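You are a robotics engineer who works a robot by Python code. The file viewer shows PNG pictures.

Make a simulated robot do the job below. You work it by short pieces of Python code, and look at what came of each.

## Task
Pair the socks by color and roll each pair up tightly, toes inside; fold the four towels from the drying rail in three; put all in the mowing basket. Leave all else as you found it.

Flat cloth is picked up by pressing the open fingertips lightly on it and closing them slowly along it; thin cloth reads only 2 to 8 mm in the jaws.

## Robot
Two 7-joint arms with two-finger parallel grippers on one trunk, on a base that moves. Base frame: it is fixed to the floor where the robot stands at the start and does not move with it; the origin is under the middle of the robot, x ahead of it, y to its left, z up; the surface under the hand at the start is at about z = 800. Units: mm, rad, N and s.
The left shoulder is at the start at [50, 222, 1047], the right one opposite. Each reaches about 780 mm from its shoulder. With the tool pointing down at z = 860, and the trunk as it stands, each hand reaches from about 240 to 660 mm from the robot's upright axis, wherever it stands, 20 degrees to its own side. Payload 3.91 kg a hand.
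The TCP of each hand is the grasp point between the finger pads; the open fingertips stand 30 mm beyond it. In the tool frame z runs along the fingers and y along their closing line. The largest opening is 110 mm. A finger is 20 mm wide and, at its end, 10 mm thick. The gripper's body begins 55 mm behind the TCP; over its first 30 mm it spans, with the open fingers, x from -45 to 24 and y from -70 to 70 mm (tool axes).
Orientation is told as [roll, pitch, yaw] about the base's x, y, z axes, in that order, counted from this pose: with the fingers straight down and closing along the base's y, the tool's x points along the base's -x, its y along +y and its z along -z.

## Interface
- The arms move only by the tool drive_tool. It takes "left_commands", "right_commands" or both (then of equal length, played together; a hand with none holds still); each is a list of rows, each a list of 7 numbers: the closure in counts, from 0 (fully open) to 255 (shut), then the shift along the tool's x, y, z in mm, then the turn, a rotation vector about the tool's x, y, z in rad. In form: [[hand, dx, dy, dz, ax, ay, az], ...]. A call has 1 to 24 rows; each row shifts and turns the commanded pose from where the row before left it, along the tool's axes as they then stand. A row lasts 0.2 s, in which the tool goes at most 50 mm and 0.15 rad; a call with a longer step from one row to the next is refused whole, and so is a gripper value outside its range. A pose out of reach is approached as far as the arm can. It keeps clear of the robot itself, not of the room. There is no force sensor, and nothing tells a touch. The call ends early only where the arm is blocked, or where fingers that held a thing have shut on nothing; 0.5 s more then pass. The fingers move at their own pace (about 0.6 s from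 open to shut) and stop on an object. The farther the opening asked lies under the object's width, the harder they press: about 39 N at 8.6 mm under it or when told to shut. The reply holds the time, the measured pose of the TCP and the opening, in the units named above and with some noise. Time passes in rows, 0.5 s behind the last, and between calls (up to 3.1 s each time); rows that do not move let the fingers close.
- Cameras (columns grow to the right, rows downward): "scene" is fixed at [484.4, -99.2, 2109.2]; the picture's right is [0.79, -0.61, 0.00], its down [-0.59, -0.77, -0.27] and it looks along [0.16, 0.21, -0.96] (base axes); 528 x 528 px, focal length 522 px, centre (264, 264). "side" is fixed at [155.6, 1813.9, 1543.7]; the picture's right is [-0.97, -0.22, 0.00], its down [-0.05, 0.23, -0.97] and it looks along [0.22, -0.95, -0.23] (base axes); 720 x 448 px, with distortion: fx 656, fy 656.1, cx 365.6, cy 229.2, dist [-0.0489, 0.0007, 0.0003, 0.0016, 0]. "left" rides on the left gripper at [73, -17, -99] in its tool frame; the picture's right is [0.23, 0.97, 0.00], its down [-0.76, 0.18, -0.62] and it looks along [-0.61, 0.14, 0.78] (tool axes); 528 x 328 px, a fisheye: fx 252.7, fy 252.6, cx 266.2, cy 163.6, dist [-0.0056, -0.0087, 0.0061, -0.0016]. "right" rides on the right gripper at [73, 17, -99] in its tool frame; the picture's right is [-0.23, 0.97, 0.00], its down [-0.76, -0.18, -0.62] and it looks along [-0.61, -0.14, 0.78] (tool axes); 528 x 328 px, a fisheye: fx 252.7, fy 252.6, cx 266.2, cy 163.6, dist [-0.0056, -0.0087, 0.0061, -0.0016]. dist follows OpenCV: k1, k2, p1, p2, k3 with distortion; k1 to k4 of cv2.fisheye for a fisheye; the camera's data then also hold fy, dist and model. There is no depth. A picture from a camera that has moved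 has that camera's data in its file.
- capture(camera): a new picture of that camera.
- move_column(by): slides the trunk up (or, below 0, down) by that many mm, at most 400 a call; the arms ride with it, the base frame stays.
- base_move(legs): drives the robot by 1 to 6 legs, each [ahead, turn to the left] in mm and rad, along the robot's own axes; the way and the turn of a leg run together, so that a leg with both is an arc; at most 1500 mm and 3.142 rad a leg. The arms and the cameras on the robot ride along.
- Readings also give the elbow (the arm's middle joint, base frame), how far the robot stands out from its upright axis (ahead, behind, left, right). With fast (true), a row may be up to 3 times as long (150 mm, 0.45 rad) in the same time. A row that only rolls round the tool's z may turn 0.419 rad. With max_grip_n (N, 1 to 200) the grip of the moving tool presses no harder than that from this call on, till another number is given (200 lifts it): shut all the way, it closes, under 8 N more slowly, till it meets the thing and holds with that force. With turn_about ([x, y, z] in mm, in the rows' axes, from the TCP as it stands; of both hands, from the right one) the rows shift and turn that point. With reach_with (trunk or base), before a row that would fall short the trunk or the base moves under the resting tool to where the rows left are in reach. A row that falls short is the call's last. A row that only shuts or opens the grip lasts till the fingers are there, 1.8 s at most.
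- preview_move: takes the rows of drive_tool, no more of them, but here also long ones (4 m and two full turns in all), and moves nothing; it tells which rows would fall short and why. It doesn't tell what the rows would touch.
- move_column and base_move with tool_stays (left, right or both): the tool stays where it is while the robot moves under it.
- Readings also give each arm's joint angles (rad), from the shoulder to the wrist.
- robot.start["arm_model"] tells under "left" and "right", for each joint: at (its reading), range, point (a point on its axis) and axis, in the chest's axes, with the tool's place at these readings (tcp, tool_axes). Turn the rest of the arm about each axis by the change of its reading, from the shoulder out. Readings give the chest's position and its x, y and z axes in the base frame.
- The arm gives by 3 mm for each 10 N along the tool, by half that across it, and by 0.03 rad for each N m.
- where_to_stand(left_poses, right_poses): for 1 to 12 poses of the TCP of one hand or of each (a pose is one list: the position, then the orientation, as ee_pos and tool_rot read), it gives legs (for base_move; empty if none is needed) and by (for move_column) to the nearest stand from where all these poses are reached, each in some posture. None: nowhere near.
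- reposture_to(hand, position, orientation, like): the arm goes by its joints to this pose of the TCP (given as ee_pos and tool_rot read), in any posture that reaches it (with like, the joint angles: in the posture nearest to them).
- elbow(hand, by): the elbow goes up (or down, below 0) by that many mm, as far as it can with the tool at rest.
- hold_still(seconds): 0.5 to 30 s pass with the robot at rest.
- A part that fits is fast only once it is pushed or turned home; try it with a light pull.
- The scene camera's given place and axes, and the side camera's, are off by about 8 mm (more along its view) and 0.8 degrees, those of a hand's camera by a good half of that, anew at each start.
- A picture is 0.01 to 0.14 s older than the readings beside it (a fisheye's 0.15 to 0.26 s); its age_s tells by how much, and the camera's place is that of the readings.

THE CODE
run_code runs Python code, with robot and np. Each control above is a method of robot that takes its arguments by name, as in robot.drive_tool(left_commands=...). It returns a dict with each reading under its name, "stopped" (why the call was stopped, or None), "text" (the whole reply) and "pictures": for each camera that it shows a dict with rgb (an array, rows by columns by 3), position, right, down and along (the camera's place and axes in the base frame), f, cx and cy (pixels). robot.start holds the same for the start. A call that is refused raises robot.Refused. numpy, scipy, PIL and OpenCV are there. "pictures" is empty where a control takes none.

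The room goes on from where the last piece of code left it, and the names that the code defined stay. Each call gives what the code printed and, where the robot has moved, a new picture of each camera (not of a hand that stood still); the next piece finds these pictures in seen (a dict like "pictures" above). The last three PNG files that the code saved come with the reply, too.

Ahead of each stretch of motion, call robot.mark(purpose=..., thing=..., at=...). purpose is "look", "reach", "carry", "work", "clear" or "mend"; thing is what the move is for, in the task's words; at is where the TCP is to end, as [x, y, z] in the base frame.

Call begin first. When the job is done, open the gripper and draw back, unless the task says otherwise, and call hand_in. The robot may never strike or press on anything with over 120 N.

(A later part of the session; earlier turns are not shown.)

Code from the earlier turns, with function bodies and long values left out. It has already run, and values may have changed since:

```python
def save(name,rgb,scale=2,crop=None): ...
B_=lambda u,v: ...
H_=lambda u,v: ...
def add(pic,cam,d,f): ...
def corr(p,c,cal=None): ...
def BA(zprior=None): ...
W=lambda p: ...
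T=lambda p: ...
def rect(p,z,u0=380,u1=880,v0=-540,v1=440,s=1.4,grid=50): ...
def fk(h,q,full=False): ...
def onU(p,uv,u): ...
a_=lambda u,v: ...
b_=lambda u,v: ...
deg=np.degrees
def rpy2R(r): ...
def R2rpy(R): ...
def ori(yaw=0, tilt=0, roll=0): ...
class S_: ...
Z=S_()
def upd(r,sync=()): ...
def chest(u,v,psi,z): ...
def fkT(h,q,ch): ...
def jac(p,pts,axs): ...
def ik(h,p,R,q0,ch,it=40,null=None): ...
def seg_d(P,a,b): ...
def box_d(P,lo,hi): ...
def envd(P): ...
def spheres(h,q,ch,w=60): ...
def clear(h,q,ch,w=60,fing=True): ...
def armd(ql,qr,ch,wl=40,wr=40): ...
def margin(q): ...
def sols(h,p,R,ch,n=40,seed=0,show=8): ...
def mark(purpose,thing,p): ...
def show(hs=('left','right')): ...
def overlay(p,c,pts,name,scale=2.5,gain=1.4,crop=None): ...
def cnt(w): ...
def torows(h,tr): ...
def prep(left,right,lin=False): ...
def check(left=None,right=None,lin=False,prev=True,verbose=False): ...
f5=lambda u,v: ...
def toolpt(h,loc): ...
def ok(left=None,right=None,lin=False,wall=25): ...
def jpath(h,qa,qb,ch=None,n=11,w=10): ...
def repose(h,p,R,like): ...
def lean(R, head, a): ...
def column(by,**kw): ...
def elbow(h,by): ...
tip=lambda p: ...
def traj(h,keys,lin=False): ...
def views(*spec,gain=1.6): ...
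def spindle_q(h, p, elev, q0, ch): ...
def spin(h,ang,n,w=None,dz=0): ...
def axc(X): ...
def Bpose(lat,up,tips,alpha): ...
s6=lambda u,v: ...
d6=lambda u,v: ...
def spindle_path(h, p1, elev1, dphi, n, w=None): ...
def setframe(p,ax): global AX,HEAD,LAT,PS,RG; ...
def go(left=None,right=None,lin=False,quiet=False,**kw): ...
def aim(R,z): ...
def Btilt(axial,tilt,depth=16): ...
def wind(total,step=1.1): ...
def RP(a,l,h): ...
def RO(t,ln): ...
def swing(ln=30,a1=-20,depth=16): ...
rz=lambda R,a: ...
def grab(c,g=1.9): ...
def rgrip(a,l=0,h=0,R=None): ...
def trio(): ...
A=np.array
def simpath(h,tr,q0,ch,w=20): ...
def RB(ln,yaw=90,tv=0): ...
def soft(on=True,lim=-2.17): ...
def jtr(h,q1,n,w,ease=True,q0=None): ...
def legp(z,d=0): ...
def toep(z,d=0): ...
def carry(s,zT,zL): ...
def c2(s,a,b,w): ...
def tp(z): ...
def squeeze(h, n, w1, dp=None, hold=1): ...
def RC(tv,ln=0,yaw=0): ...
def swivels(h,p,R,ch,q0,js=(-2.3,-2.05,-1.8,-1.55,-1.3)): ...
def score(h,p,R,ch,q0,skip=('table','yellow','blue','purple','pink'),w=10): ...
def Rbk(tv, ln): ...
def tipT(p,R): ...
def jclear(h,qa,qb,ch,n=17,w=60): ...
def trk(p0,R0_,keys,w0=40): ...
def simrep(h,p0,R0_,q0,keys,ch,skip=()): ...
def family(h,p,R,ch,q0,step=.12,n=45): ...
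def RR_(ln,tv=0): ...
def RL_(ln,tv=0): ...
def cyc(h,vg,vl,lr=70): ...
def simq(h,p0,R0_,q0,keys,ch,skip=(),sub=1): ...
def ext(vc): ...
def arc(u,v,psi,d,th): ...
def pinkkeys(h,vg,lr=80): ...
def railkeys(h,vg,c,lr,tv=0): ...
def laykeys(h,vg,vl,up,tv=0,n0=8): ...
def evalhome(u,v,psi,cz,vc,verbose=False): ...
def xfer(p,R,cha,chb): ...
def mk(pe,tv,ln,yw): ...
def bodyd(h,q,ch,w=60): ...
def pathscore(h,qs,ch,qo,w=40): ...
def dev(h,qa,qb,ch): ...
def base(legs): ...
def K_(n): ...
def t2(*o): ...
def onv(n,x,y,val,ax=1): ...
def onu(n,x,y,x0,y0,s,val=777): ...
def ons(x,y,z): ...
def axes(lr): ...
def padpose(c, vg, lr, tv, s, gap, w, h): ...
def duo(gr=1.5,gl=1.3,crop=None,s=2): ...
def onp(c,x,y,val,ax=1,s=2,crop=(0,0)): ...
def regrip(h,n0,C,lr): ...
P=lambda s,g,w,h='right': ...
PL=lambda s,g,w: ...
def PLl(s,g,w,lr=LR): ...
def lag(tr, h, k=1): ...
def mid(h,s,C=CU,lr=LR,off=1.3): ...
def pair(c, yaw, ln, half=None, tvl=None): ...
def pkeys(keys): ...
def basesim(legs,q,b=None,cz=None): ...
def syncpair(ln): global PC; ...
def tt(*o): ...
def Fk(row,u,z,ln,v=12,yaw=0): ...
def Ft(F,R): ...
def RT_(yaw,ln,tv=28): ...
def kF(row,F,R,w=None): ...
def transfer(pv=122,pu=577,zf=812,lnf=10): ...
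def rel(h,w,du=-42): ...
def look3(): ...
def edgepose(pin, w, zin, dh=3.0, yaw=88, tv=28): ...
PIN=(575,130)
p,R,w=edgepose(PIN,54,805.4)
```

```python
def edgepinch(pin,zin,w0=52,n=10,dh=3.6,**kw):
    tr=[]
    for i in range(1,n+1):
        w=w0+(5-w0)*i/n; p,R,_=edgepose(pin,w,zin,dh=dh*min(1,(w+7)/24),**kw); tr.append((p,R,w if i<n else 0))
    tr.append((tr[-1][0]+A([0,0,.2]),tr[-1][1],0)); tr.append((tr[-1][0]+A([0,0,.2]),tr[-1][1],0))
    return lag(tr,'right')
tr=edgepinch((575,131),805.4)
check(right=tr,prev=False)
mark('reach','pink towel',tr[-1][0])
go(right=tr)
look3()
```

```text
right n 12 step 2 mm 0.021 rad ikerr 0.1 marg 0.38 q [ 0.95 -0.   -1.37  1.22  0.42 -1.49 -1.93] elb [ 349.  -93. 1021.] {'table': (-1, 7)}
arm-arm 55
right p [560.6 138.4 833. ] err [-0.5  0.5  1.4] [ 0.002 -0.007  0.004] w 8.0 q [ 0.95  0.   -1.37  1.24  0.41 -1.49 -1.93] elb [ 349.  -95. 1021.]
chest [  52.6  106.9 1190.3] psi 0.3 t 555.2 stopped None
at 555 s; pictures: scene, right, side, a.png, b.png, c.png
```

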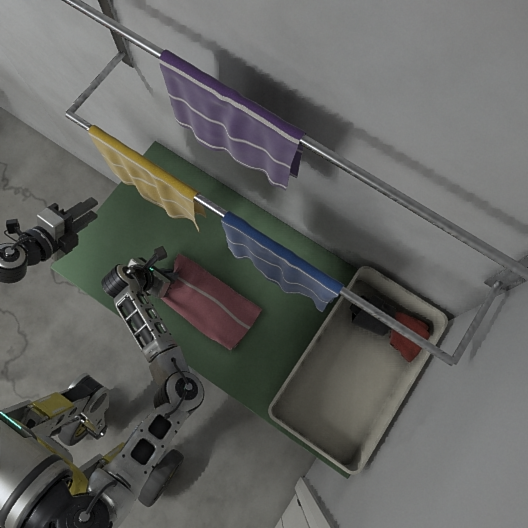

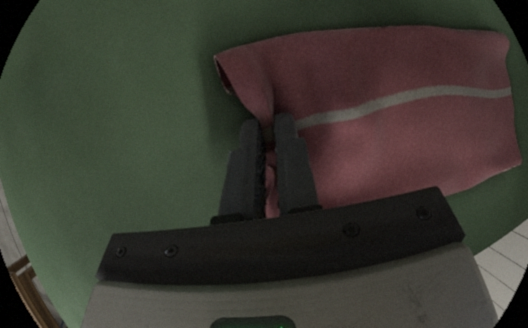

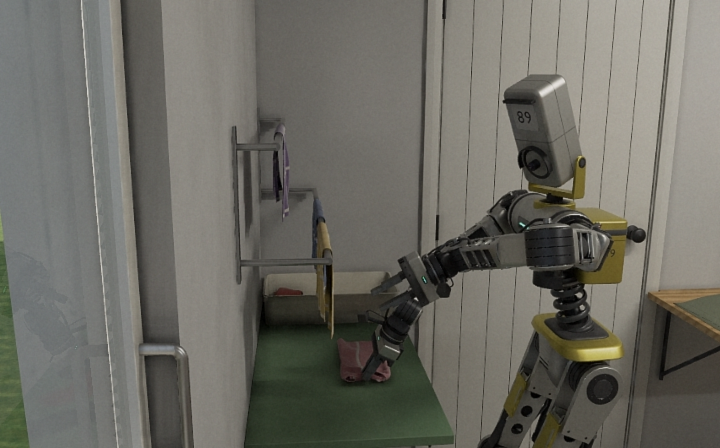

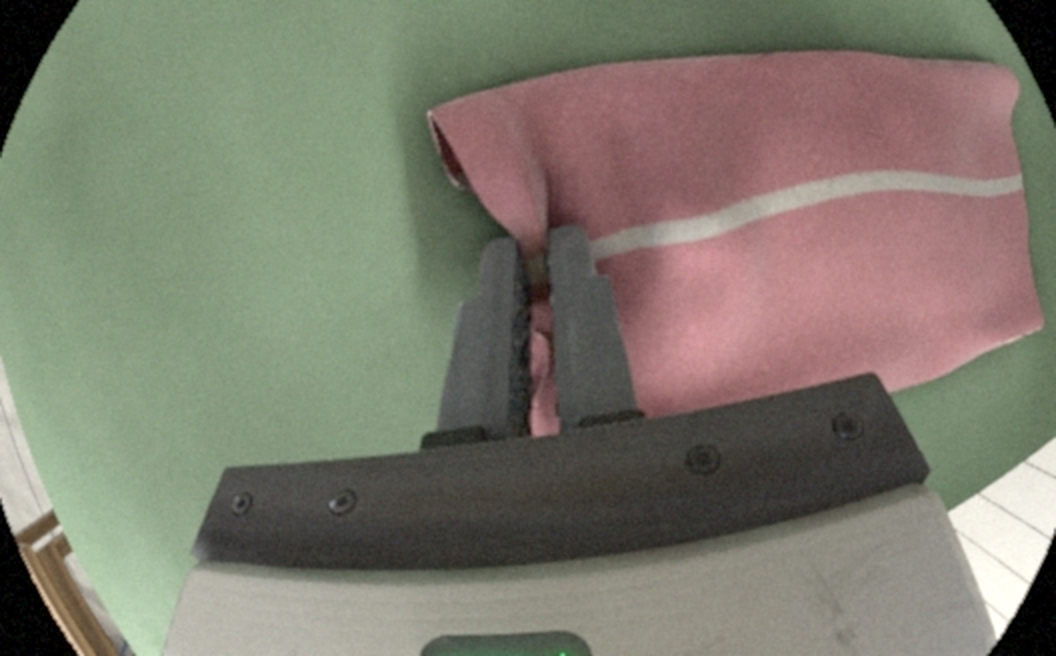

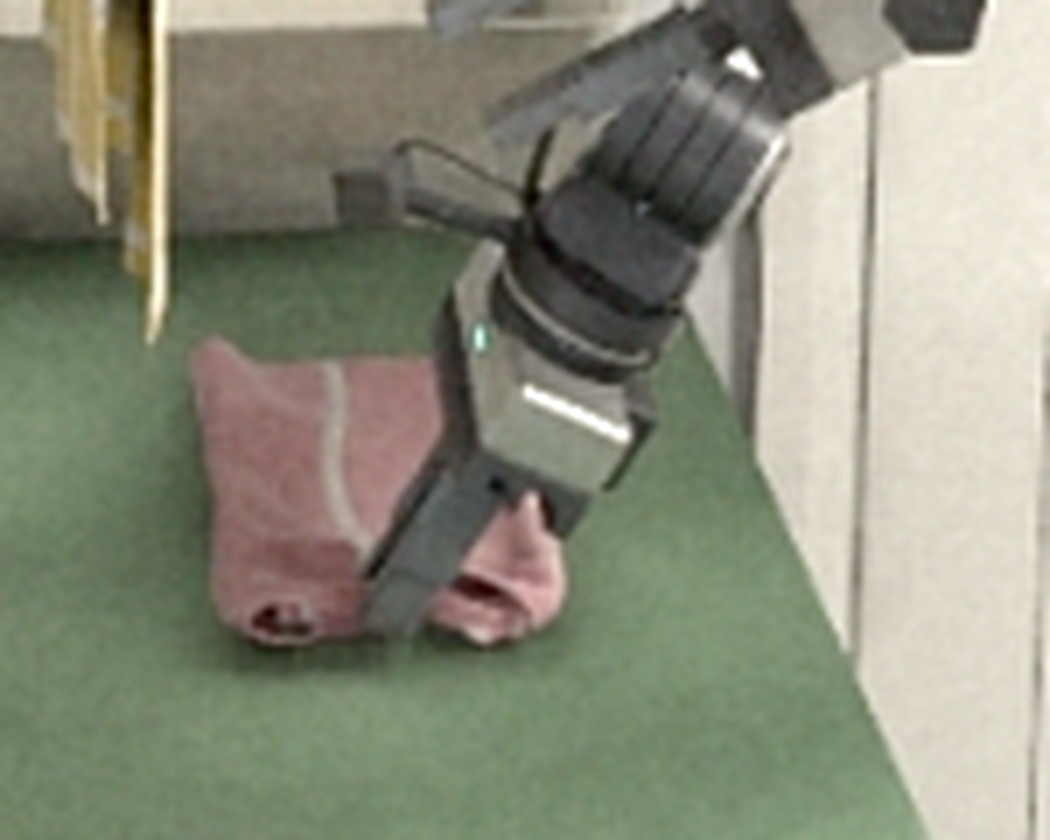

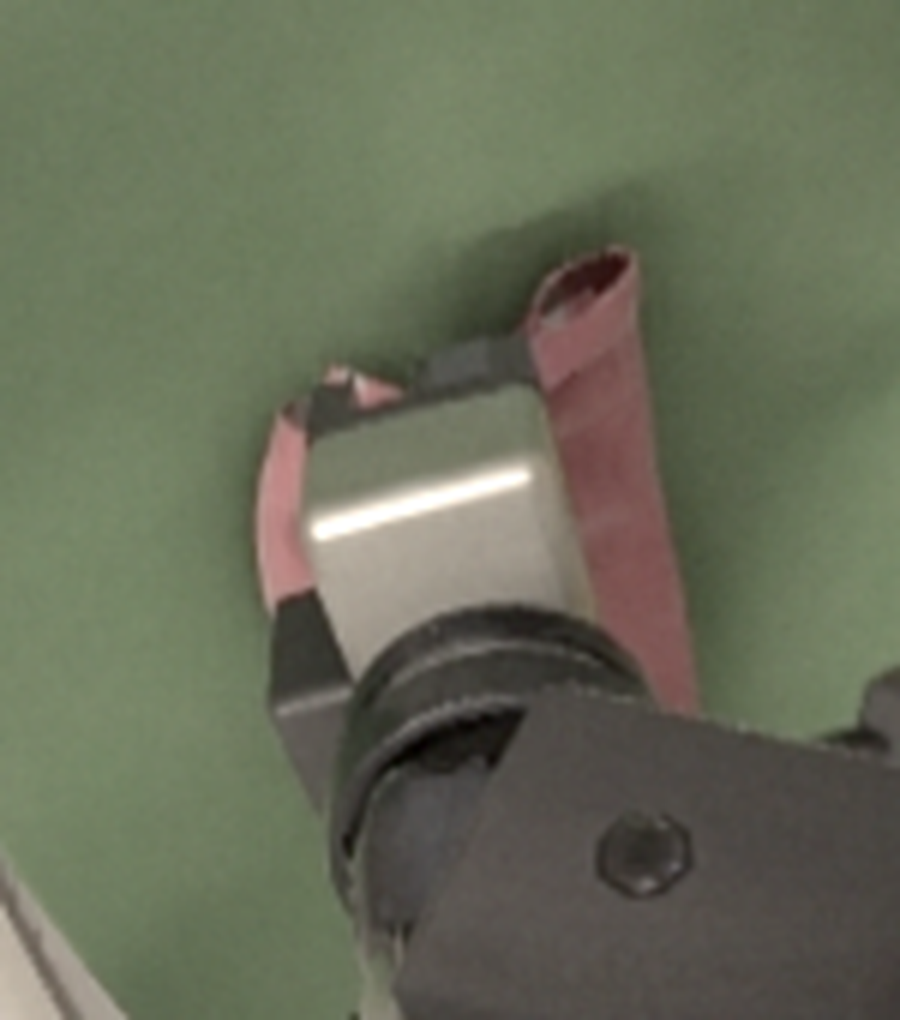

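```python
k1=[kF(3,(575,116,842),RT_(88,-6)),kF(10,(566,-20,985),RT_(78,4)),kF(15,(535,-110,1120),RT_(48,18))]
k2=[kF(6,(470,-310,1155),RT_(6,30)),kF(9,(455,-370,1120),RT_(0,30)),kF(12,(450,-372,1070),RT_(0,28))]
k3=[kF(2,(455,-372,1040),RT_(0,27)),kF(13,(672,-372,815),RT_(0,12))]
q=simrep('right',Z.cp['right'],Z.cR['right'],Z.q['right'],k1,Z.chest); q=simrep('right',k1[-1][1],k1[-1][2],q,k2,Z.chest); q=simrep('right',k2[-1][1],k2[-1][2],q,k3,Z.chest)
check(right=k1)
mark('carry','pink towel',k3[-1][1])
go(right=k1)
save('a.png',grab('right',1.7),2); save('b.png',grab('side',1.9),5,(290,170,500,390)); save('c.png',grab('left',1.6),3,(0,60,260,328))
```

```text
3 [561. 119. 868.] [ 0.98  0.1  -1.31  1.4   0.46 -1.56 -1.94] elb [ 354. -123. 1029.] e0 m0.43 {'table': 9}
  10 [ 552.  -19. 1011.] [ 1.05  0.53 -0.97  1.9   0.74 -1.79 -1.9 ] elb [ 341. -249. 1068.] e0 m0.21 {}
  15 [ 519. -107. 1145.] [ 1.32  0.77 -0.85  2.06  1.04 -1.99 -1.37] elb [ 326. -310. 1149.] e0 m0.02 {}
  6 [ 455. -297. 1178.] [ 1.33  1.34 -0.78  2.17  1.09 -1.95 -0.99] elb [ 188. -401. 1185.] e0 m0.02 {}
  9 [ 442. -356. 1143.] [ 1.2   1.56 -0.83  2.16  1.08 -1.73 -0.97] elb [ 126. -412. 1197.] e0 m0.13 {}
  12 [ 438. -358. 1093.] [ 1.11  1.62 -0.93  2.2   1.03 -1.6  -0.9 ] elb [ 112. -413. 1200.] e0 m0.32 {}
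  2 [ 443. -358. 1064.] [ 1.06  1.6  -0.98  2.18  0.97 -1.54 -0.87] elb [ 117. -413. 1196.] e0 m0.32 {}
  13 [ 666. -358.  841.] [ 1.15  0.47 -1.17  0.44  0.71 -1.13 -1.39] elb [ 357. -233. 1085.] e0 m0.37 {'table': 7, 'basket': 6, 'blue': -12}
right n 15 step 38 mm 0.115 rad ikerr 0.0 marg 0.02 q [ 1.32  0.77 -0.85  2.06  1.04 -1.99 -1.37] elb [ 326. -310. 1149.] {'table': (11, 1)}
arm-arm 59
every row is in reach
right p [ 518.6 -107.1 1144.1] err [-0.5 -0.4 -1.1] [0.001 0.002 0.004] w 5.3 q [ 1.48  0.86 -1.06  2.07  1.15 -1.85 -1.3 ] elb [ 313. -327. 1184.]
chest [  53.   106.8 1192.5] psi 0.3 t 558.8 stopped None
at 561 s; pictures: scene, right, side, a.png, b.png, c.png
```

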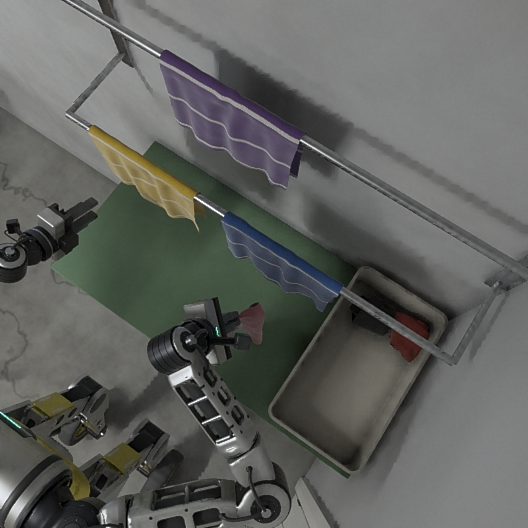

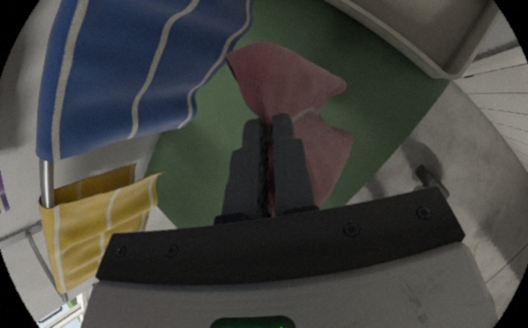

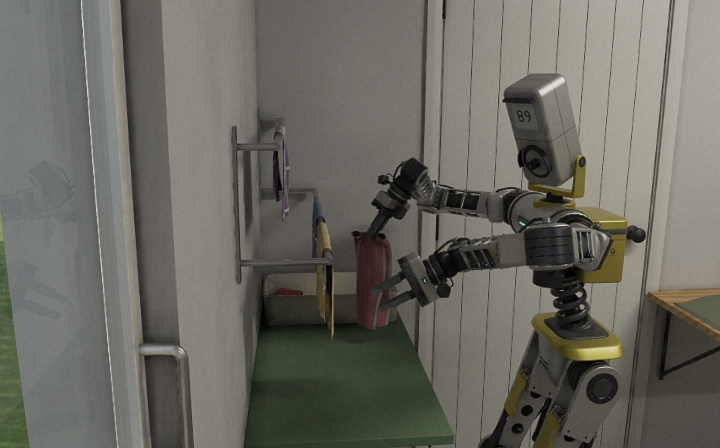

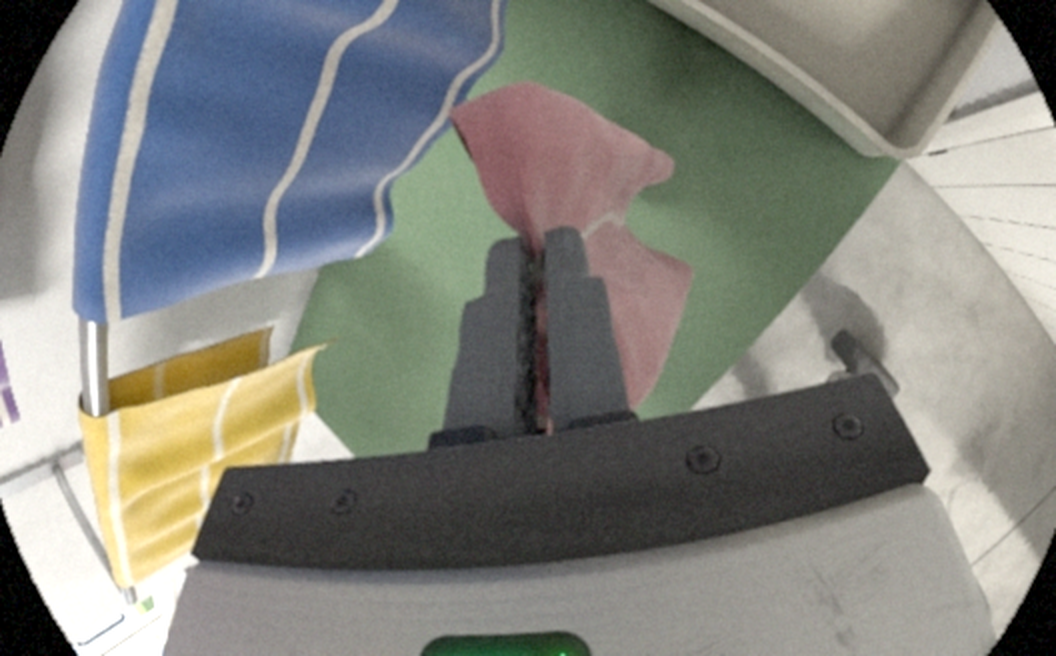

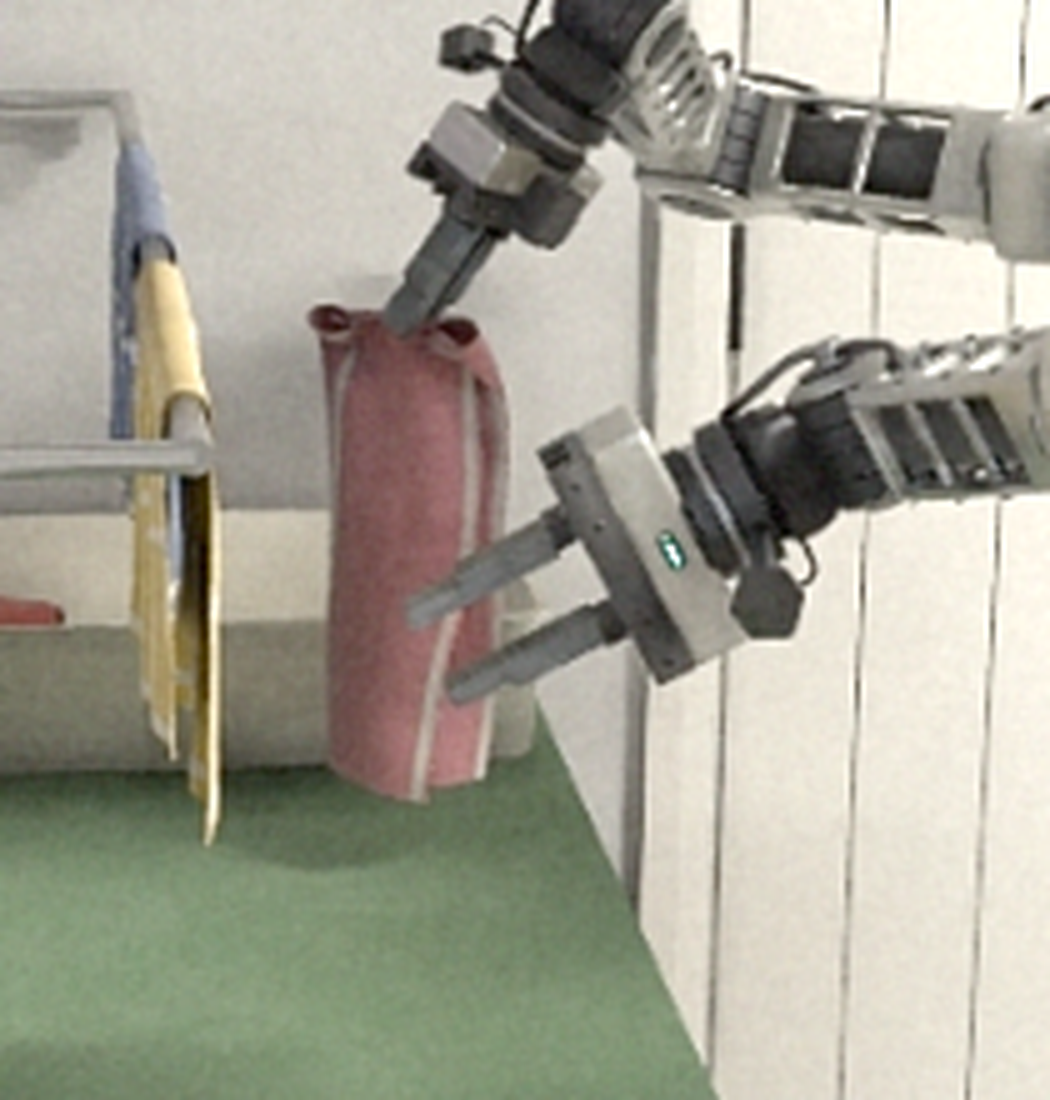

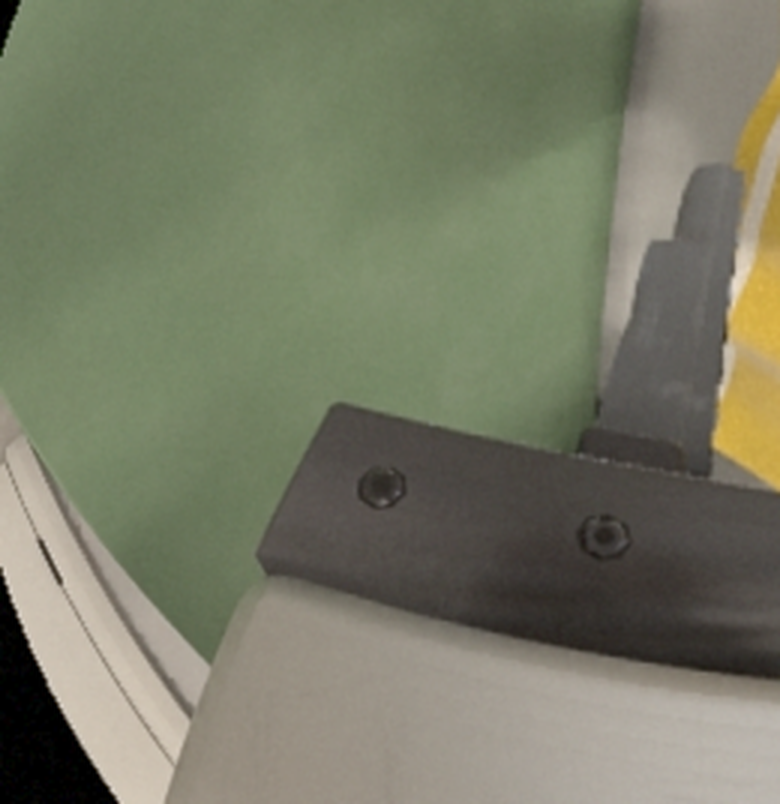

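```python
print(onp('side',425,798,-85,1,5,(290,170)),onp('side',330,770,-110,1,5,(290,170)),onp('side',487,778,-140,1,5,(290,170)), 'tips',(Z.p['right']+30*Z.R['right'][:,2]).round())
k2=[kF(6,(478,-300,1160),RT_(8,30)),kF(9,(464,-370,1135),RT_(0,30)),kF(12,(460,-372,1078),RT_(0,27))]
ok(right=k2,wall=15)
go(right=k2)
save('a.png',grab('right',1.7),2); save('b.png',grab('side',1.9),5,(250,150,460,350)); save('c.png',grab('scene',1.9),5,(230,290,430,500))
```

```text
[518.1 -85.  848.3] [ 570.3 -110.   857.3] [ 474.5 -140.   837.7] tips [ 534. -110. 1119.]
right n 12 step 37 mm 0.121 rad ikerr 0.0 marg 0.08 q [ 1.28  1.56 -1.06  2.15  1.03 -1.65 -0.94] elb [ 128. -412. 1196.] {}
arm-arm 299
every row is in reach
right p [ 448.5 -358.2 1100.5] err [ 0.5 -0.2 -1.1] [ 0.002 -0.001 -0.002] w 4.9 q [ 1.34  1.56 -1.11  2.15  1.03 -1.66 -0.94] elb [ 128. -413. 1194.]
chest [  53.   106.7 1189.8] psi 0.3 t 563.8 stopped None
at 566 s; pictures: scene, right, side, a.png, b.png, c.png
```

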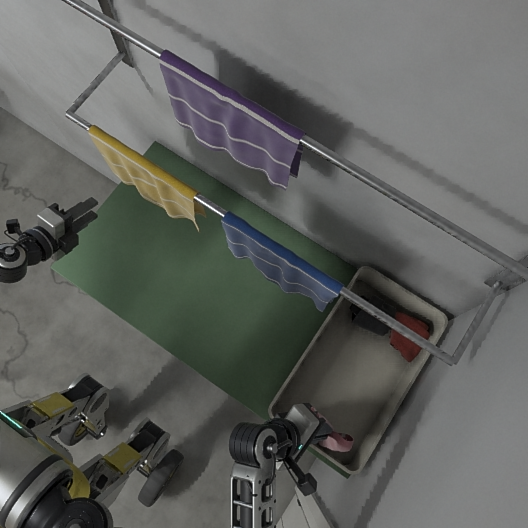

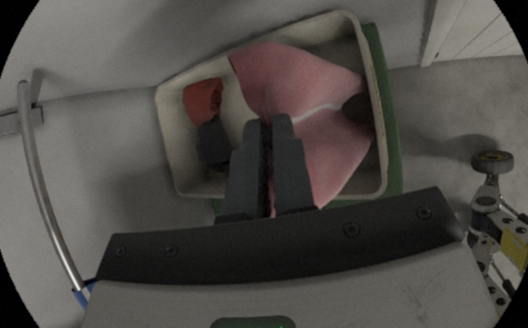

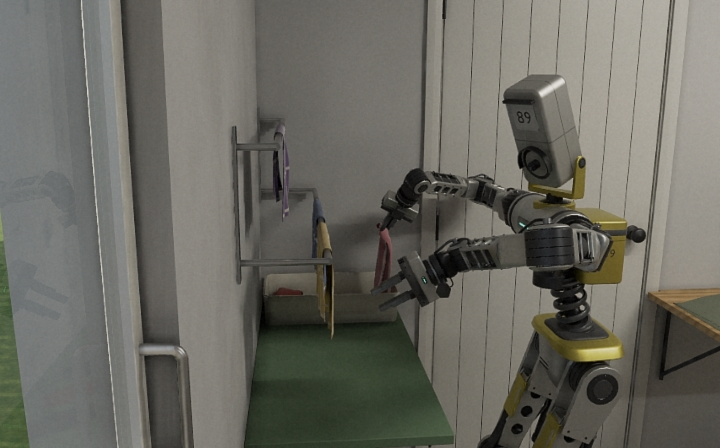

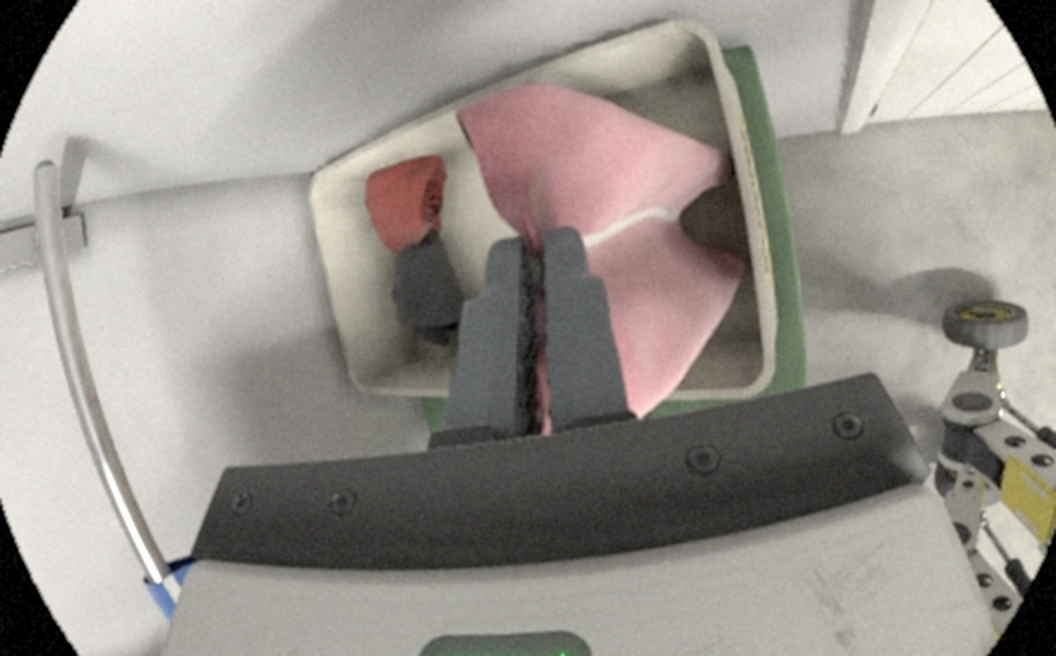

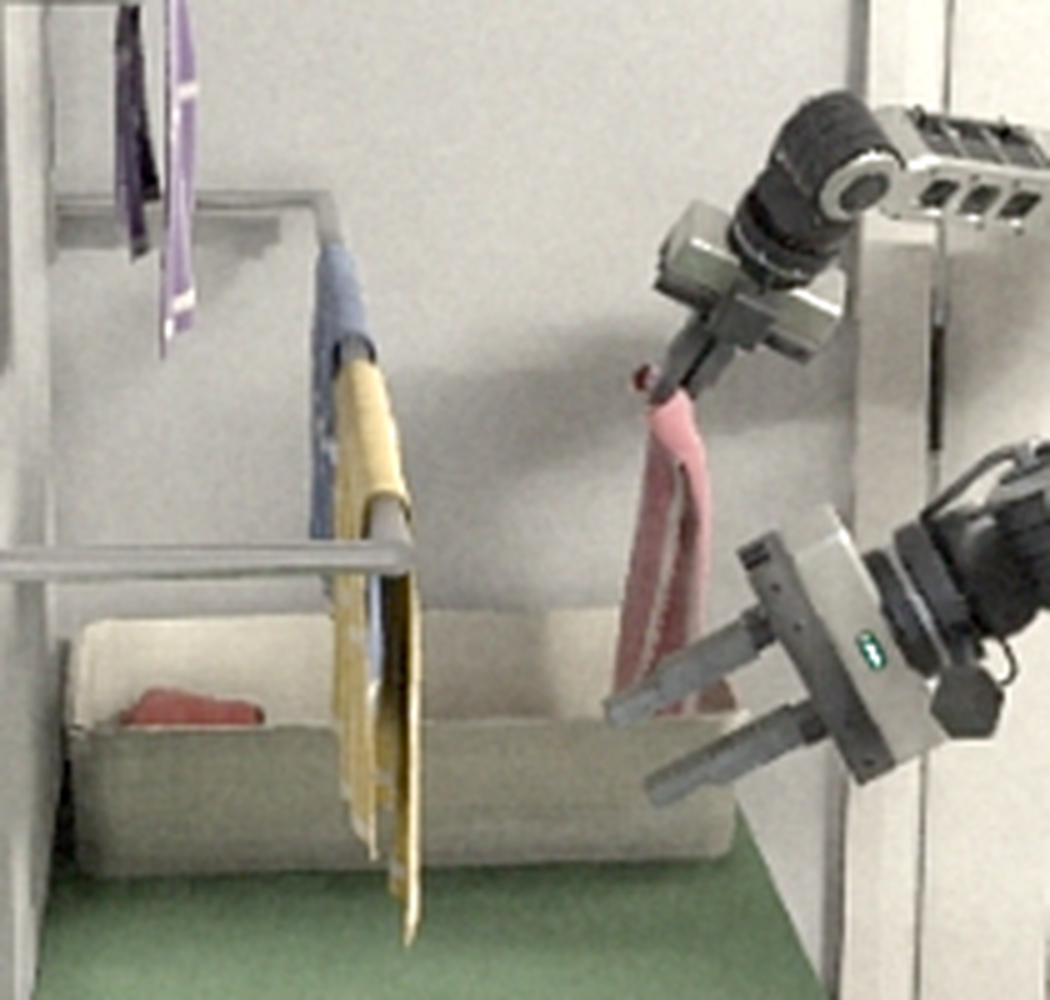

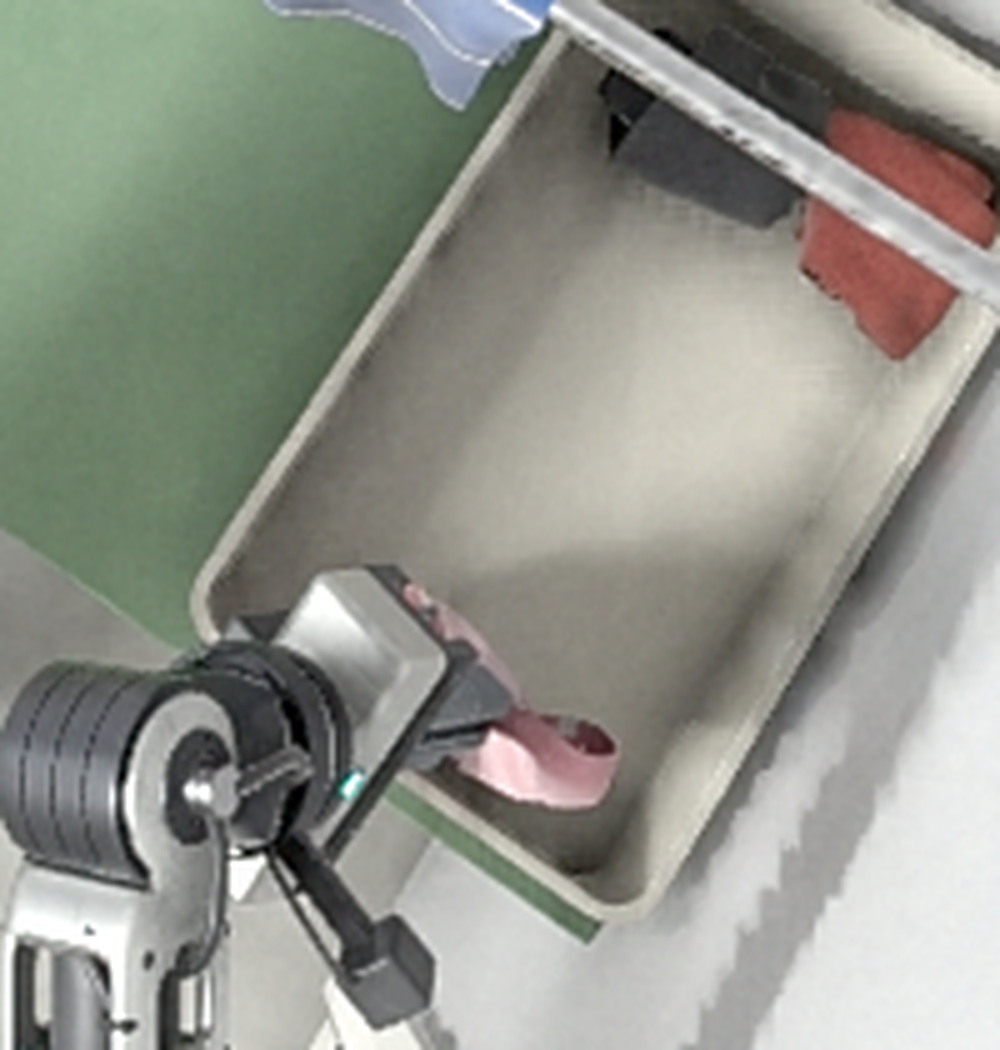

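```python
k3=[kF(2,(484,-372,1064),RT_(0,27)),kF(6,(556,-372,1018),RT_(0,25)),kF(10,(624,-372,940),RT_(0,22)),kF(14,(668,-372,866),RT_(0,20))]
k4=[kF(4,(686,-372,818),RT_(0,19))]
q=simrep('right',Z.cp['right'],Z.cR['right'],Z.q['right'],k3,Z.chest); q=simrep('right',k3[-1][1],k3[-1][2],q,k4,Z.chest)
ok(right=k3,wall=15)
go(right=k3)
save('a.png',grab('right',1.9),2); save('b.png',grab('side',1.9),5,(250,170,460,350)); save('c.png',grab('scene',1.9),5,(250,270,450,490))
```

```text
2 [ 472. -358. 1088.] [ 1.31  1.49 -1.13  2.07  0.98 -1.63 -0.94] elb [ 149. -410. 1187.] e0 m0.36 {}
  6 [ 545. -358. 1042.] [ 1.27  1.25 -1.19  1.78  0.86 -1.56 -0.98] elb [ 214. -391. 1164.] e0 m0.38 {}
  10 [ 614. -358.  965.] [ 1.21  0.99 -1.26  1.38  0.78 -1.4  -1.05] elb [ 275. -353. 1133.] e0 m0.48 {}
  14 [ 659. -358.  891.] [ 1.17  0.75 -1.3   0.95  0.75 -1.21 -1.13] elb [ 320. -302. 1104.] e0 m0.65 {'basket': 26, 'blue': 14}
  4 [ 677. -358.  843.] [ 1.15  0.55 -1.31  0.58  0.77 -1.05 -1.24] elb [ 347. -254. 1086.] e0 m0.54 {'table': 7, 'basket': 5, 'blue': -5}
right n 14 step 27 mm 0.013 rad ikerr 0.0 marg 0.36 q [ 1.17  0.75 -1.3   0.95  0.75 -1.21 -1.13] elb [ 320. -302. 1104.] {'basket': (26, 14), 'blue': (14, 14)}
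arm-arm 409
every row is in reach
right p [ 658.6 -358.1  890.1] err [-0.3 -0.2 -0.8] [-0.005 -0.004  0.001] w 4.9 q [ 1.17  0.75 -1.31  0.95  0.75 -1.2  -1.13] elb [ 319. -303. 1104.]
chest [  52.9  106.7 1189.9] psi 0.3 t 569.2 stopped None
at 569 s; pictures: scene, right, side, a.png, b.png, c.png
```

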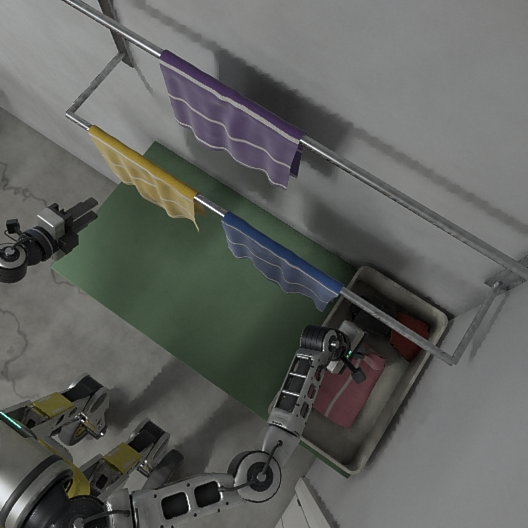

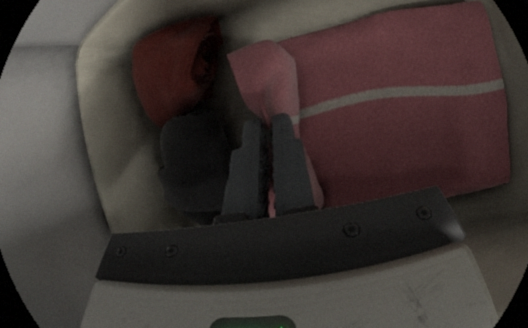

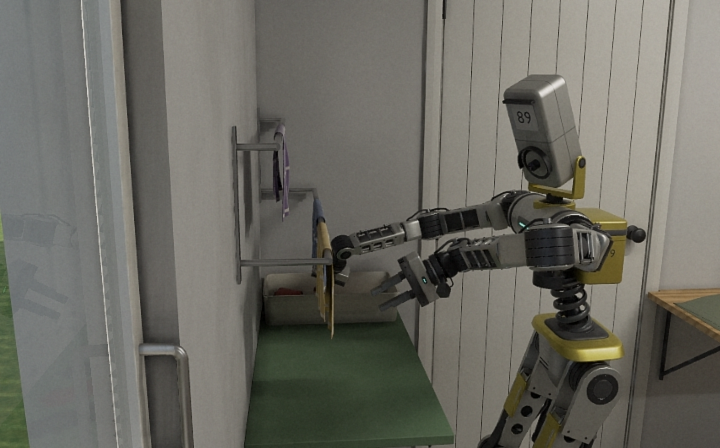

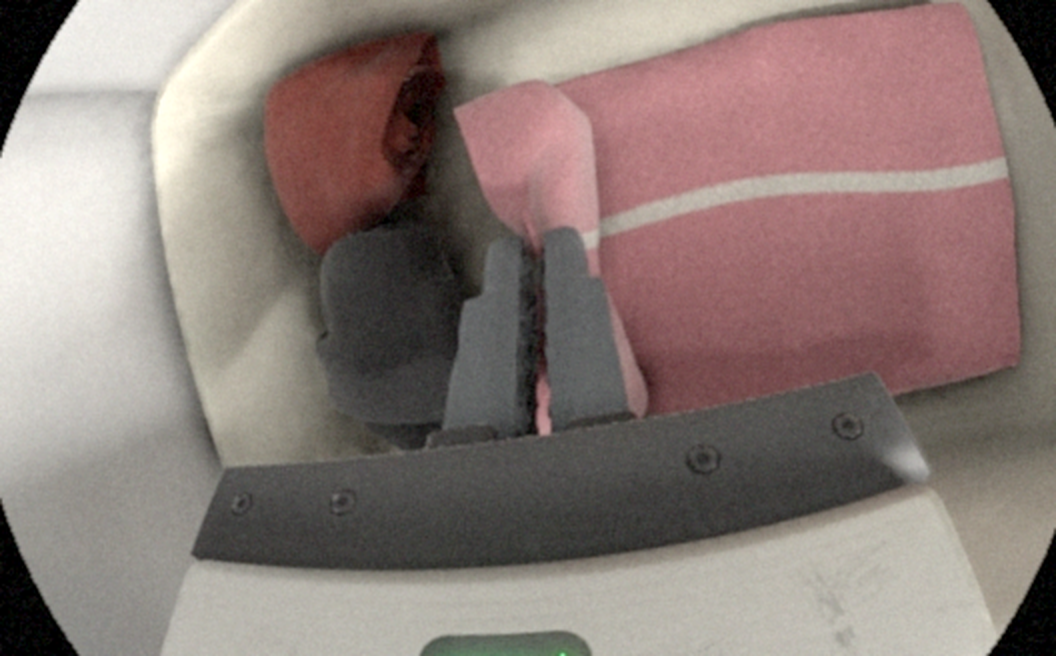

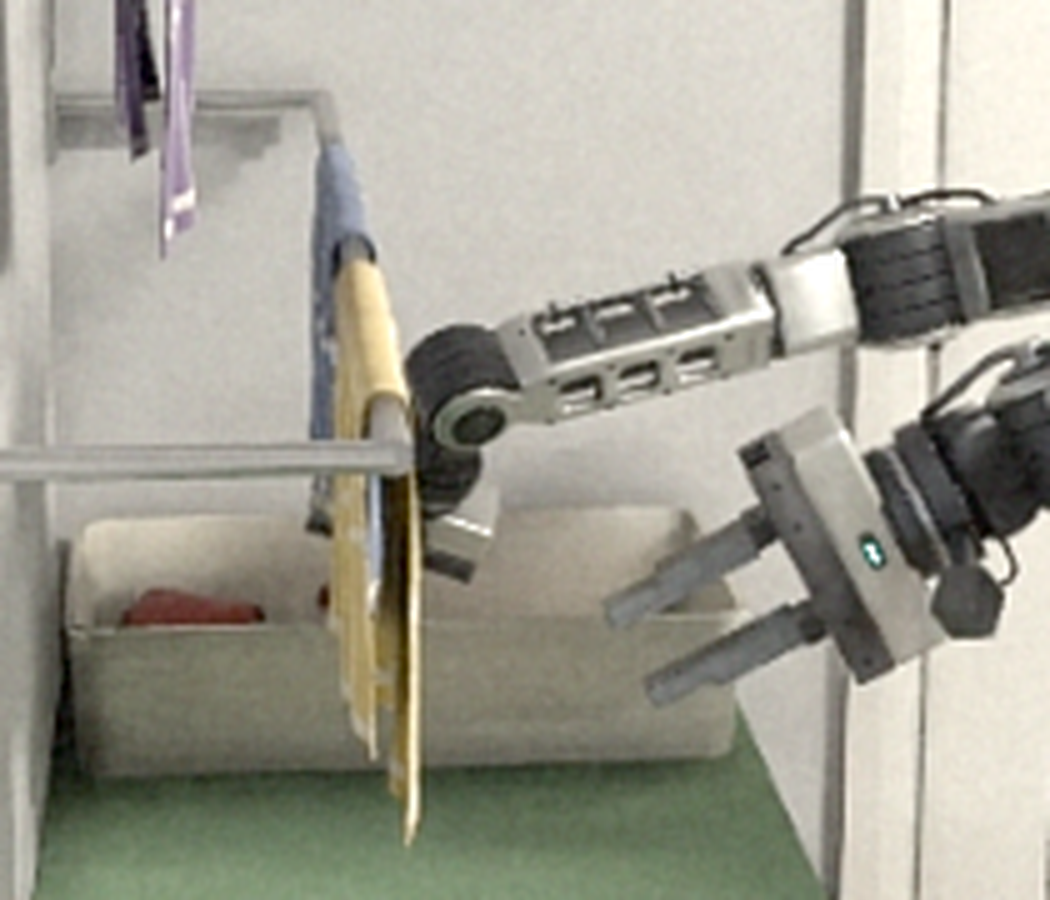

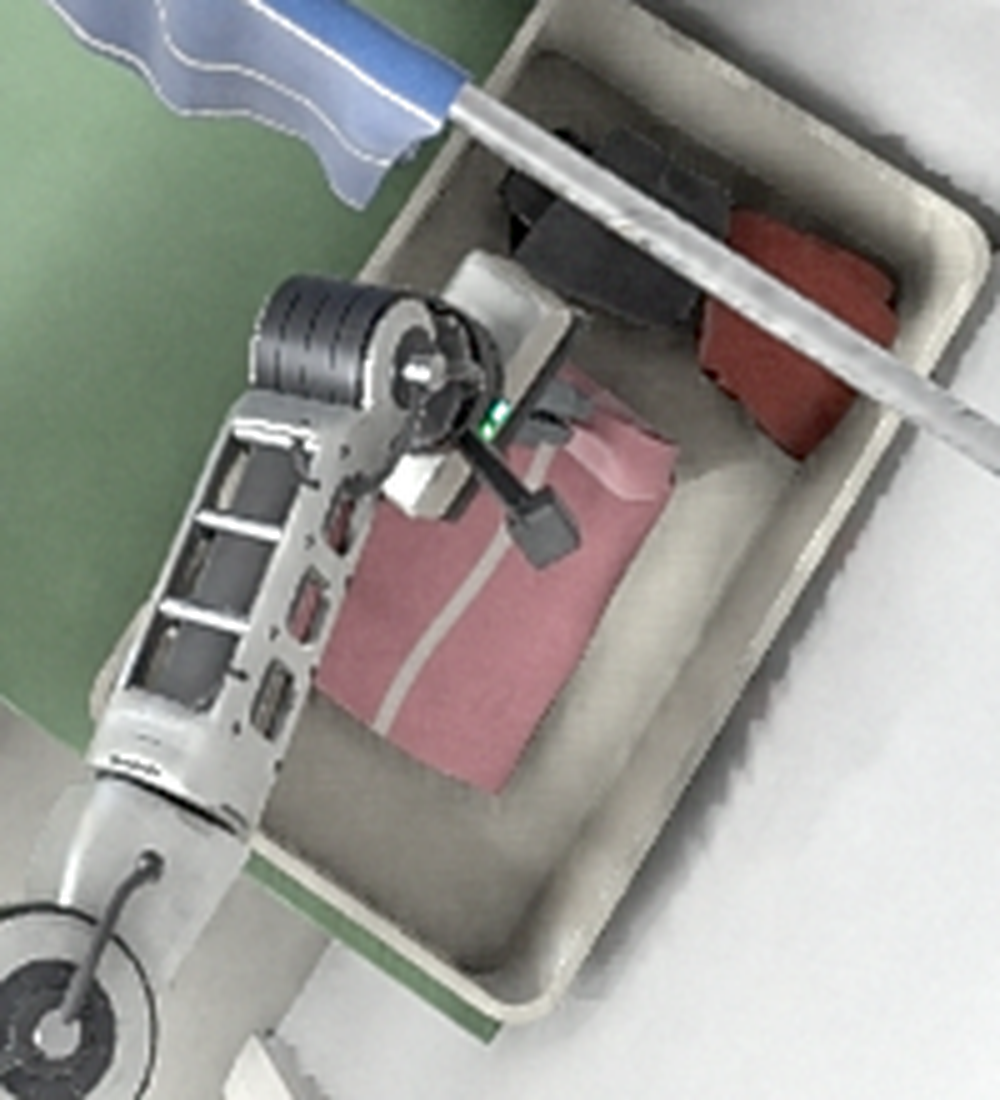

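```python
print([onp('scene',x,y,808,2,5,(250,270)) for x,y in((497,797),(380,733),(316,690),(672,490))],[onp('right',x,y,808,2) for x,y in((965,5),(1005,168),(1020,365))])
print('rolls',onp('scene',800,460,815,2,5,(250,270)),onp('scene',515,268,815,2,5,(250,270)),onp('scene',665,325,815,2,5,(250,270)))
kb=[kF(4,(600,-374,948),RT_(0,22)),kF(9,(505,-378,1045),RT_(0,26)),kF(12,(458,-380,1082),RT_(0,27)),kF(14,(449,-380,1074),RT_(0,26))]
ok(right=kb,wall=15)
mark('mend','pink towel',kb[-1][1])
go(right=kb)
save('a.png',grab('right',1.9),2); save('c.png',grab('scene',1.9),5,(230,290,430,500))
```

```text
[array([ 502.2, -441.4,  808. ]), array([ 495.6, -379.6,  808. ]), array([ 495.1, -343.4,  808. ]), array([ 673.3, -436.9,  808. ])] [array([ 495.7, -444.7,  808. ]), array([ 496.3, -380.8,  808. ]), array([ 493.1, -305.1,  808. ])]
rolls [ 719.7 -480.4  815. ] [ 722.1 -315.1  815. ] [ 739.6 -391.8  815. ]
right n 14 step 30 mm 0.014 rad ikerr 0.1 marg 0.35 q [ 1.32  1.61 -1.11  2.16  1.05 -1.64 -0.96] elb [ 115. -413. 1197.] {'blue': (24, 1)}
arm-arm 416
every row is in reach
right p [ 437.5 -365.6 1096.5] err [ 0.1  0.3 -1.3] [-0.001 -0.005 -0.003] w 4.9 q [ 1.32  1.61 -1.12  2.17  1.04 -1.63 -0.95] elb [ 114. -413. 1198.]
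chest [  53.   106.7 1191.1] psi 0.3 t 572.3 stopped None
at 573 s; pictures: scene, right, side, a.png, c.png
```

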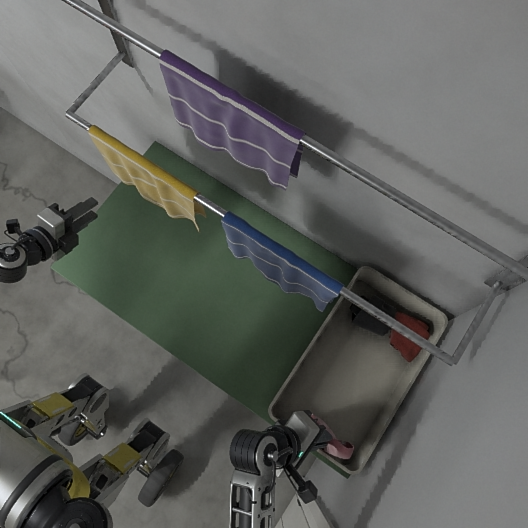

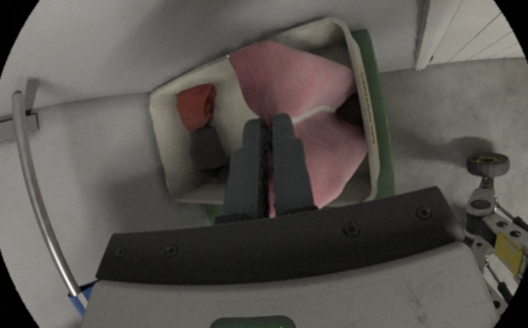

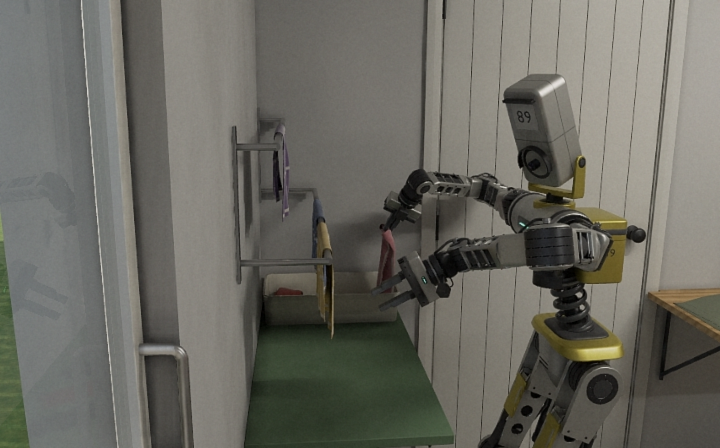

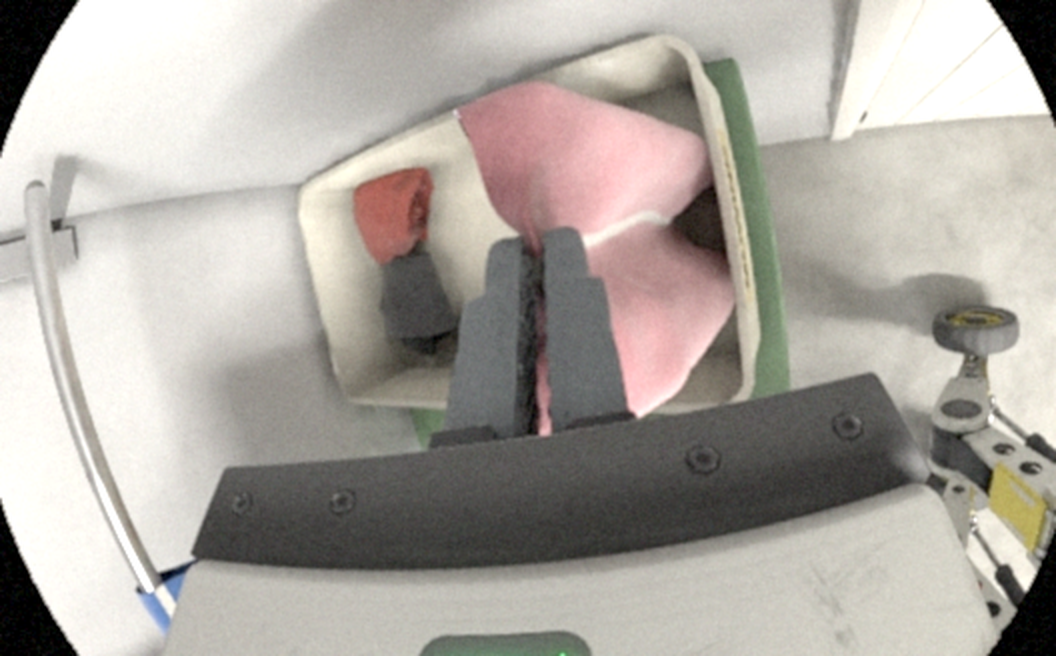

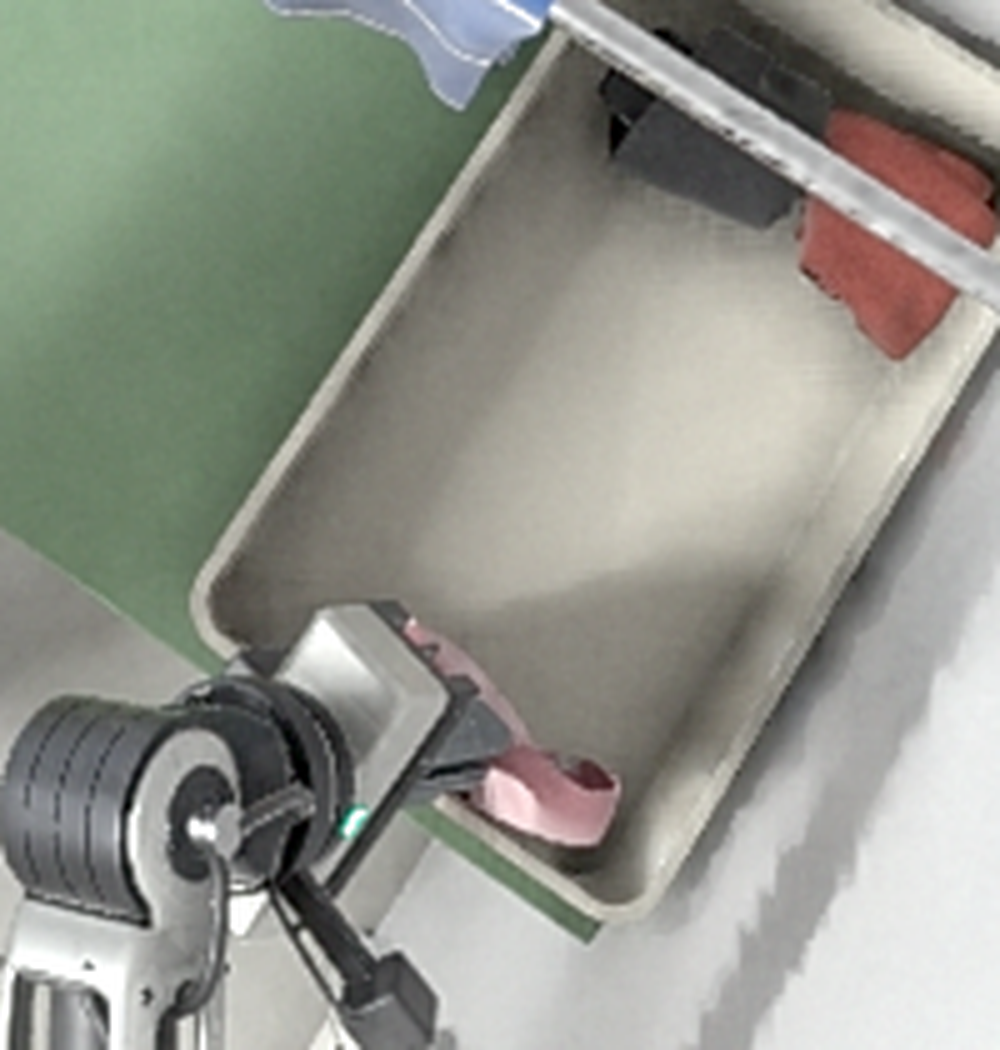

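```python
k3=[kF(2,(455,-378,1050),RT_(0,26)),kF(7,(560,-376,946),RT_(0,23)),kF(12,(660,-374,845),RT_(0,19)),kF(14,(681,-374,822),RT_(0,18))]
ok(right=k3,wall=15)
mark('carry','pink towel',k3[-1][1])
go(right=k3)
save('a.png',grab('right',1.9),2); save('c.png',grab('scene',1.9),5,(250,270,450,490))
```

```text
right n 14 step 35 mm 0.014 rad ikerr 0.0 marg 0.35 q [ 1.16  0.58 -1.34  0.61  0.79 -1.07 -1.23] elb [ 345. -260. 1091.] {'table': (17, 14), 'basket': (8, 14), 'blue': (-2, 14)}
arm-arm 392
every row is in reach
right p [ 673.7 -360.2  847.3] err [ 0.9 -0.3  0.1] [-0.    -0.001 -0.002] w 4.9 q [ 1.16  0.57 -1.34  0.6   0.79 -1.06 -1.24] elb [ 346. -258. 1090.]
chest [  52.6  106.9 1190.8] psi 0.3 t 576.5 stopped None
at 576 s; pictures: scene, right, side, a.png, c.png
```

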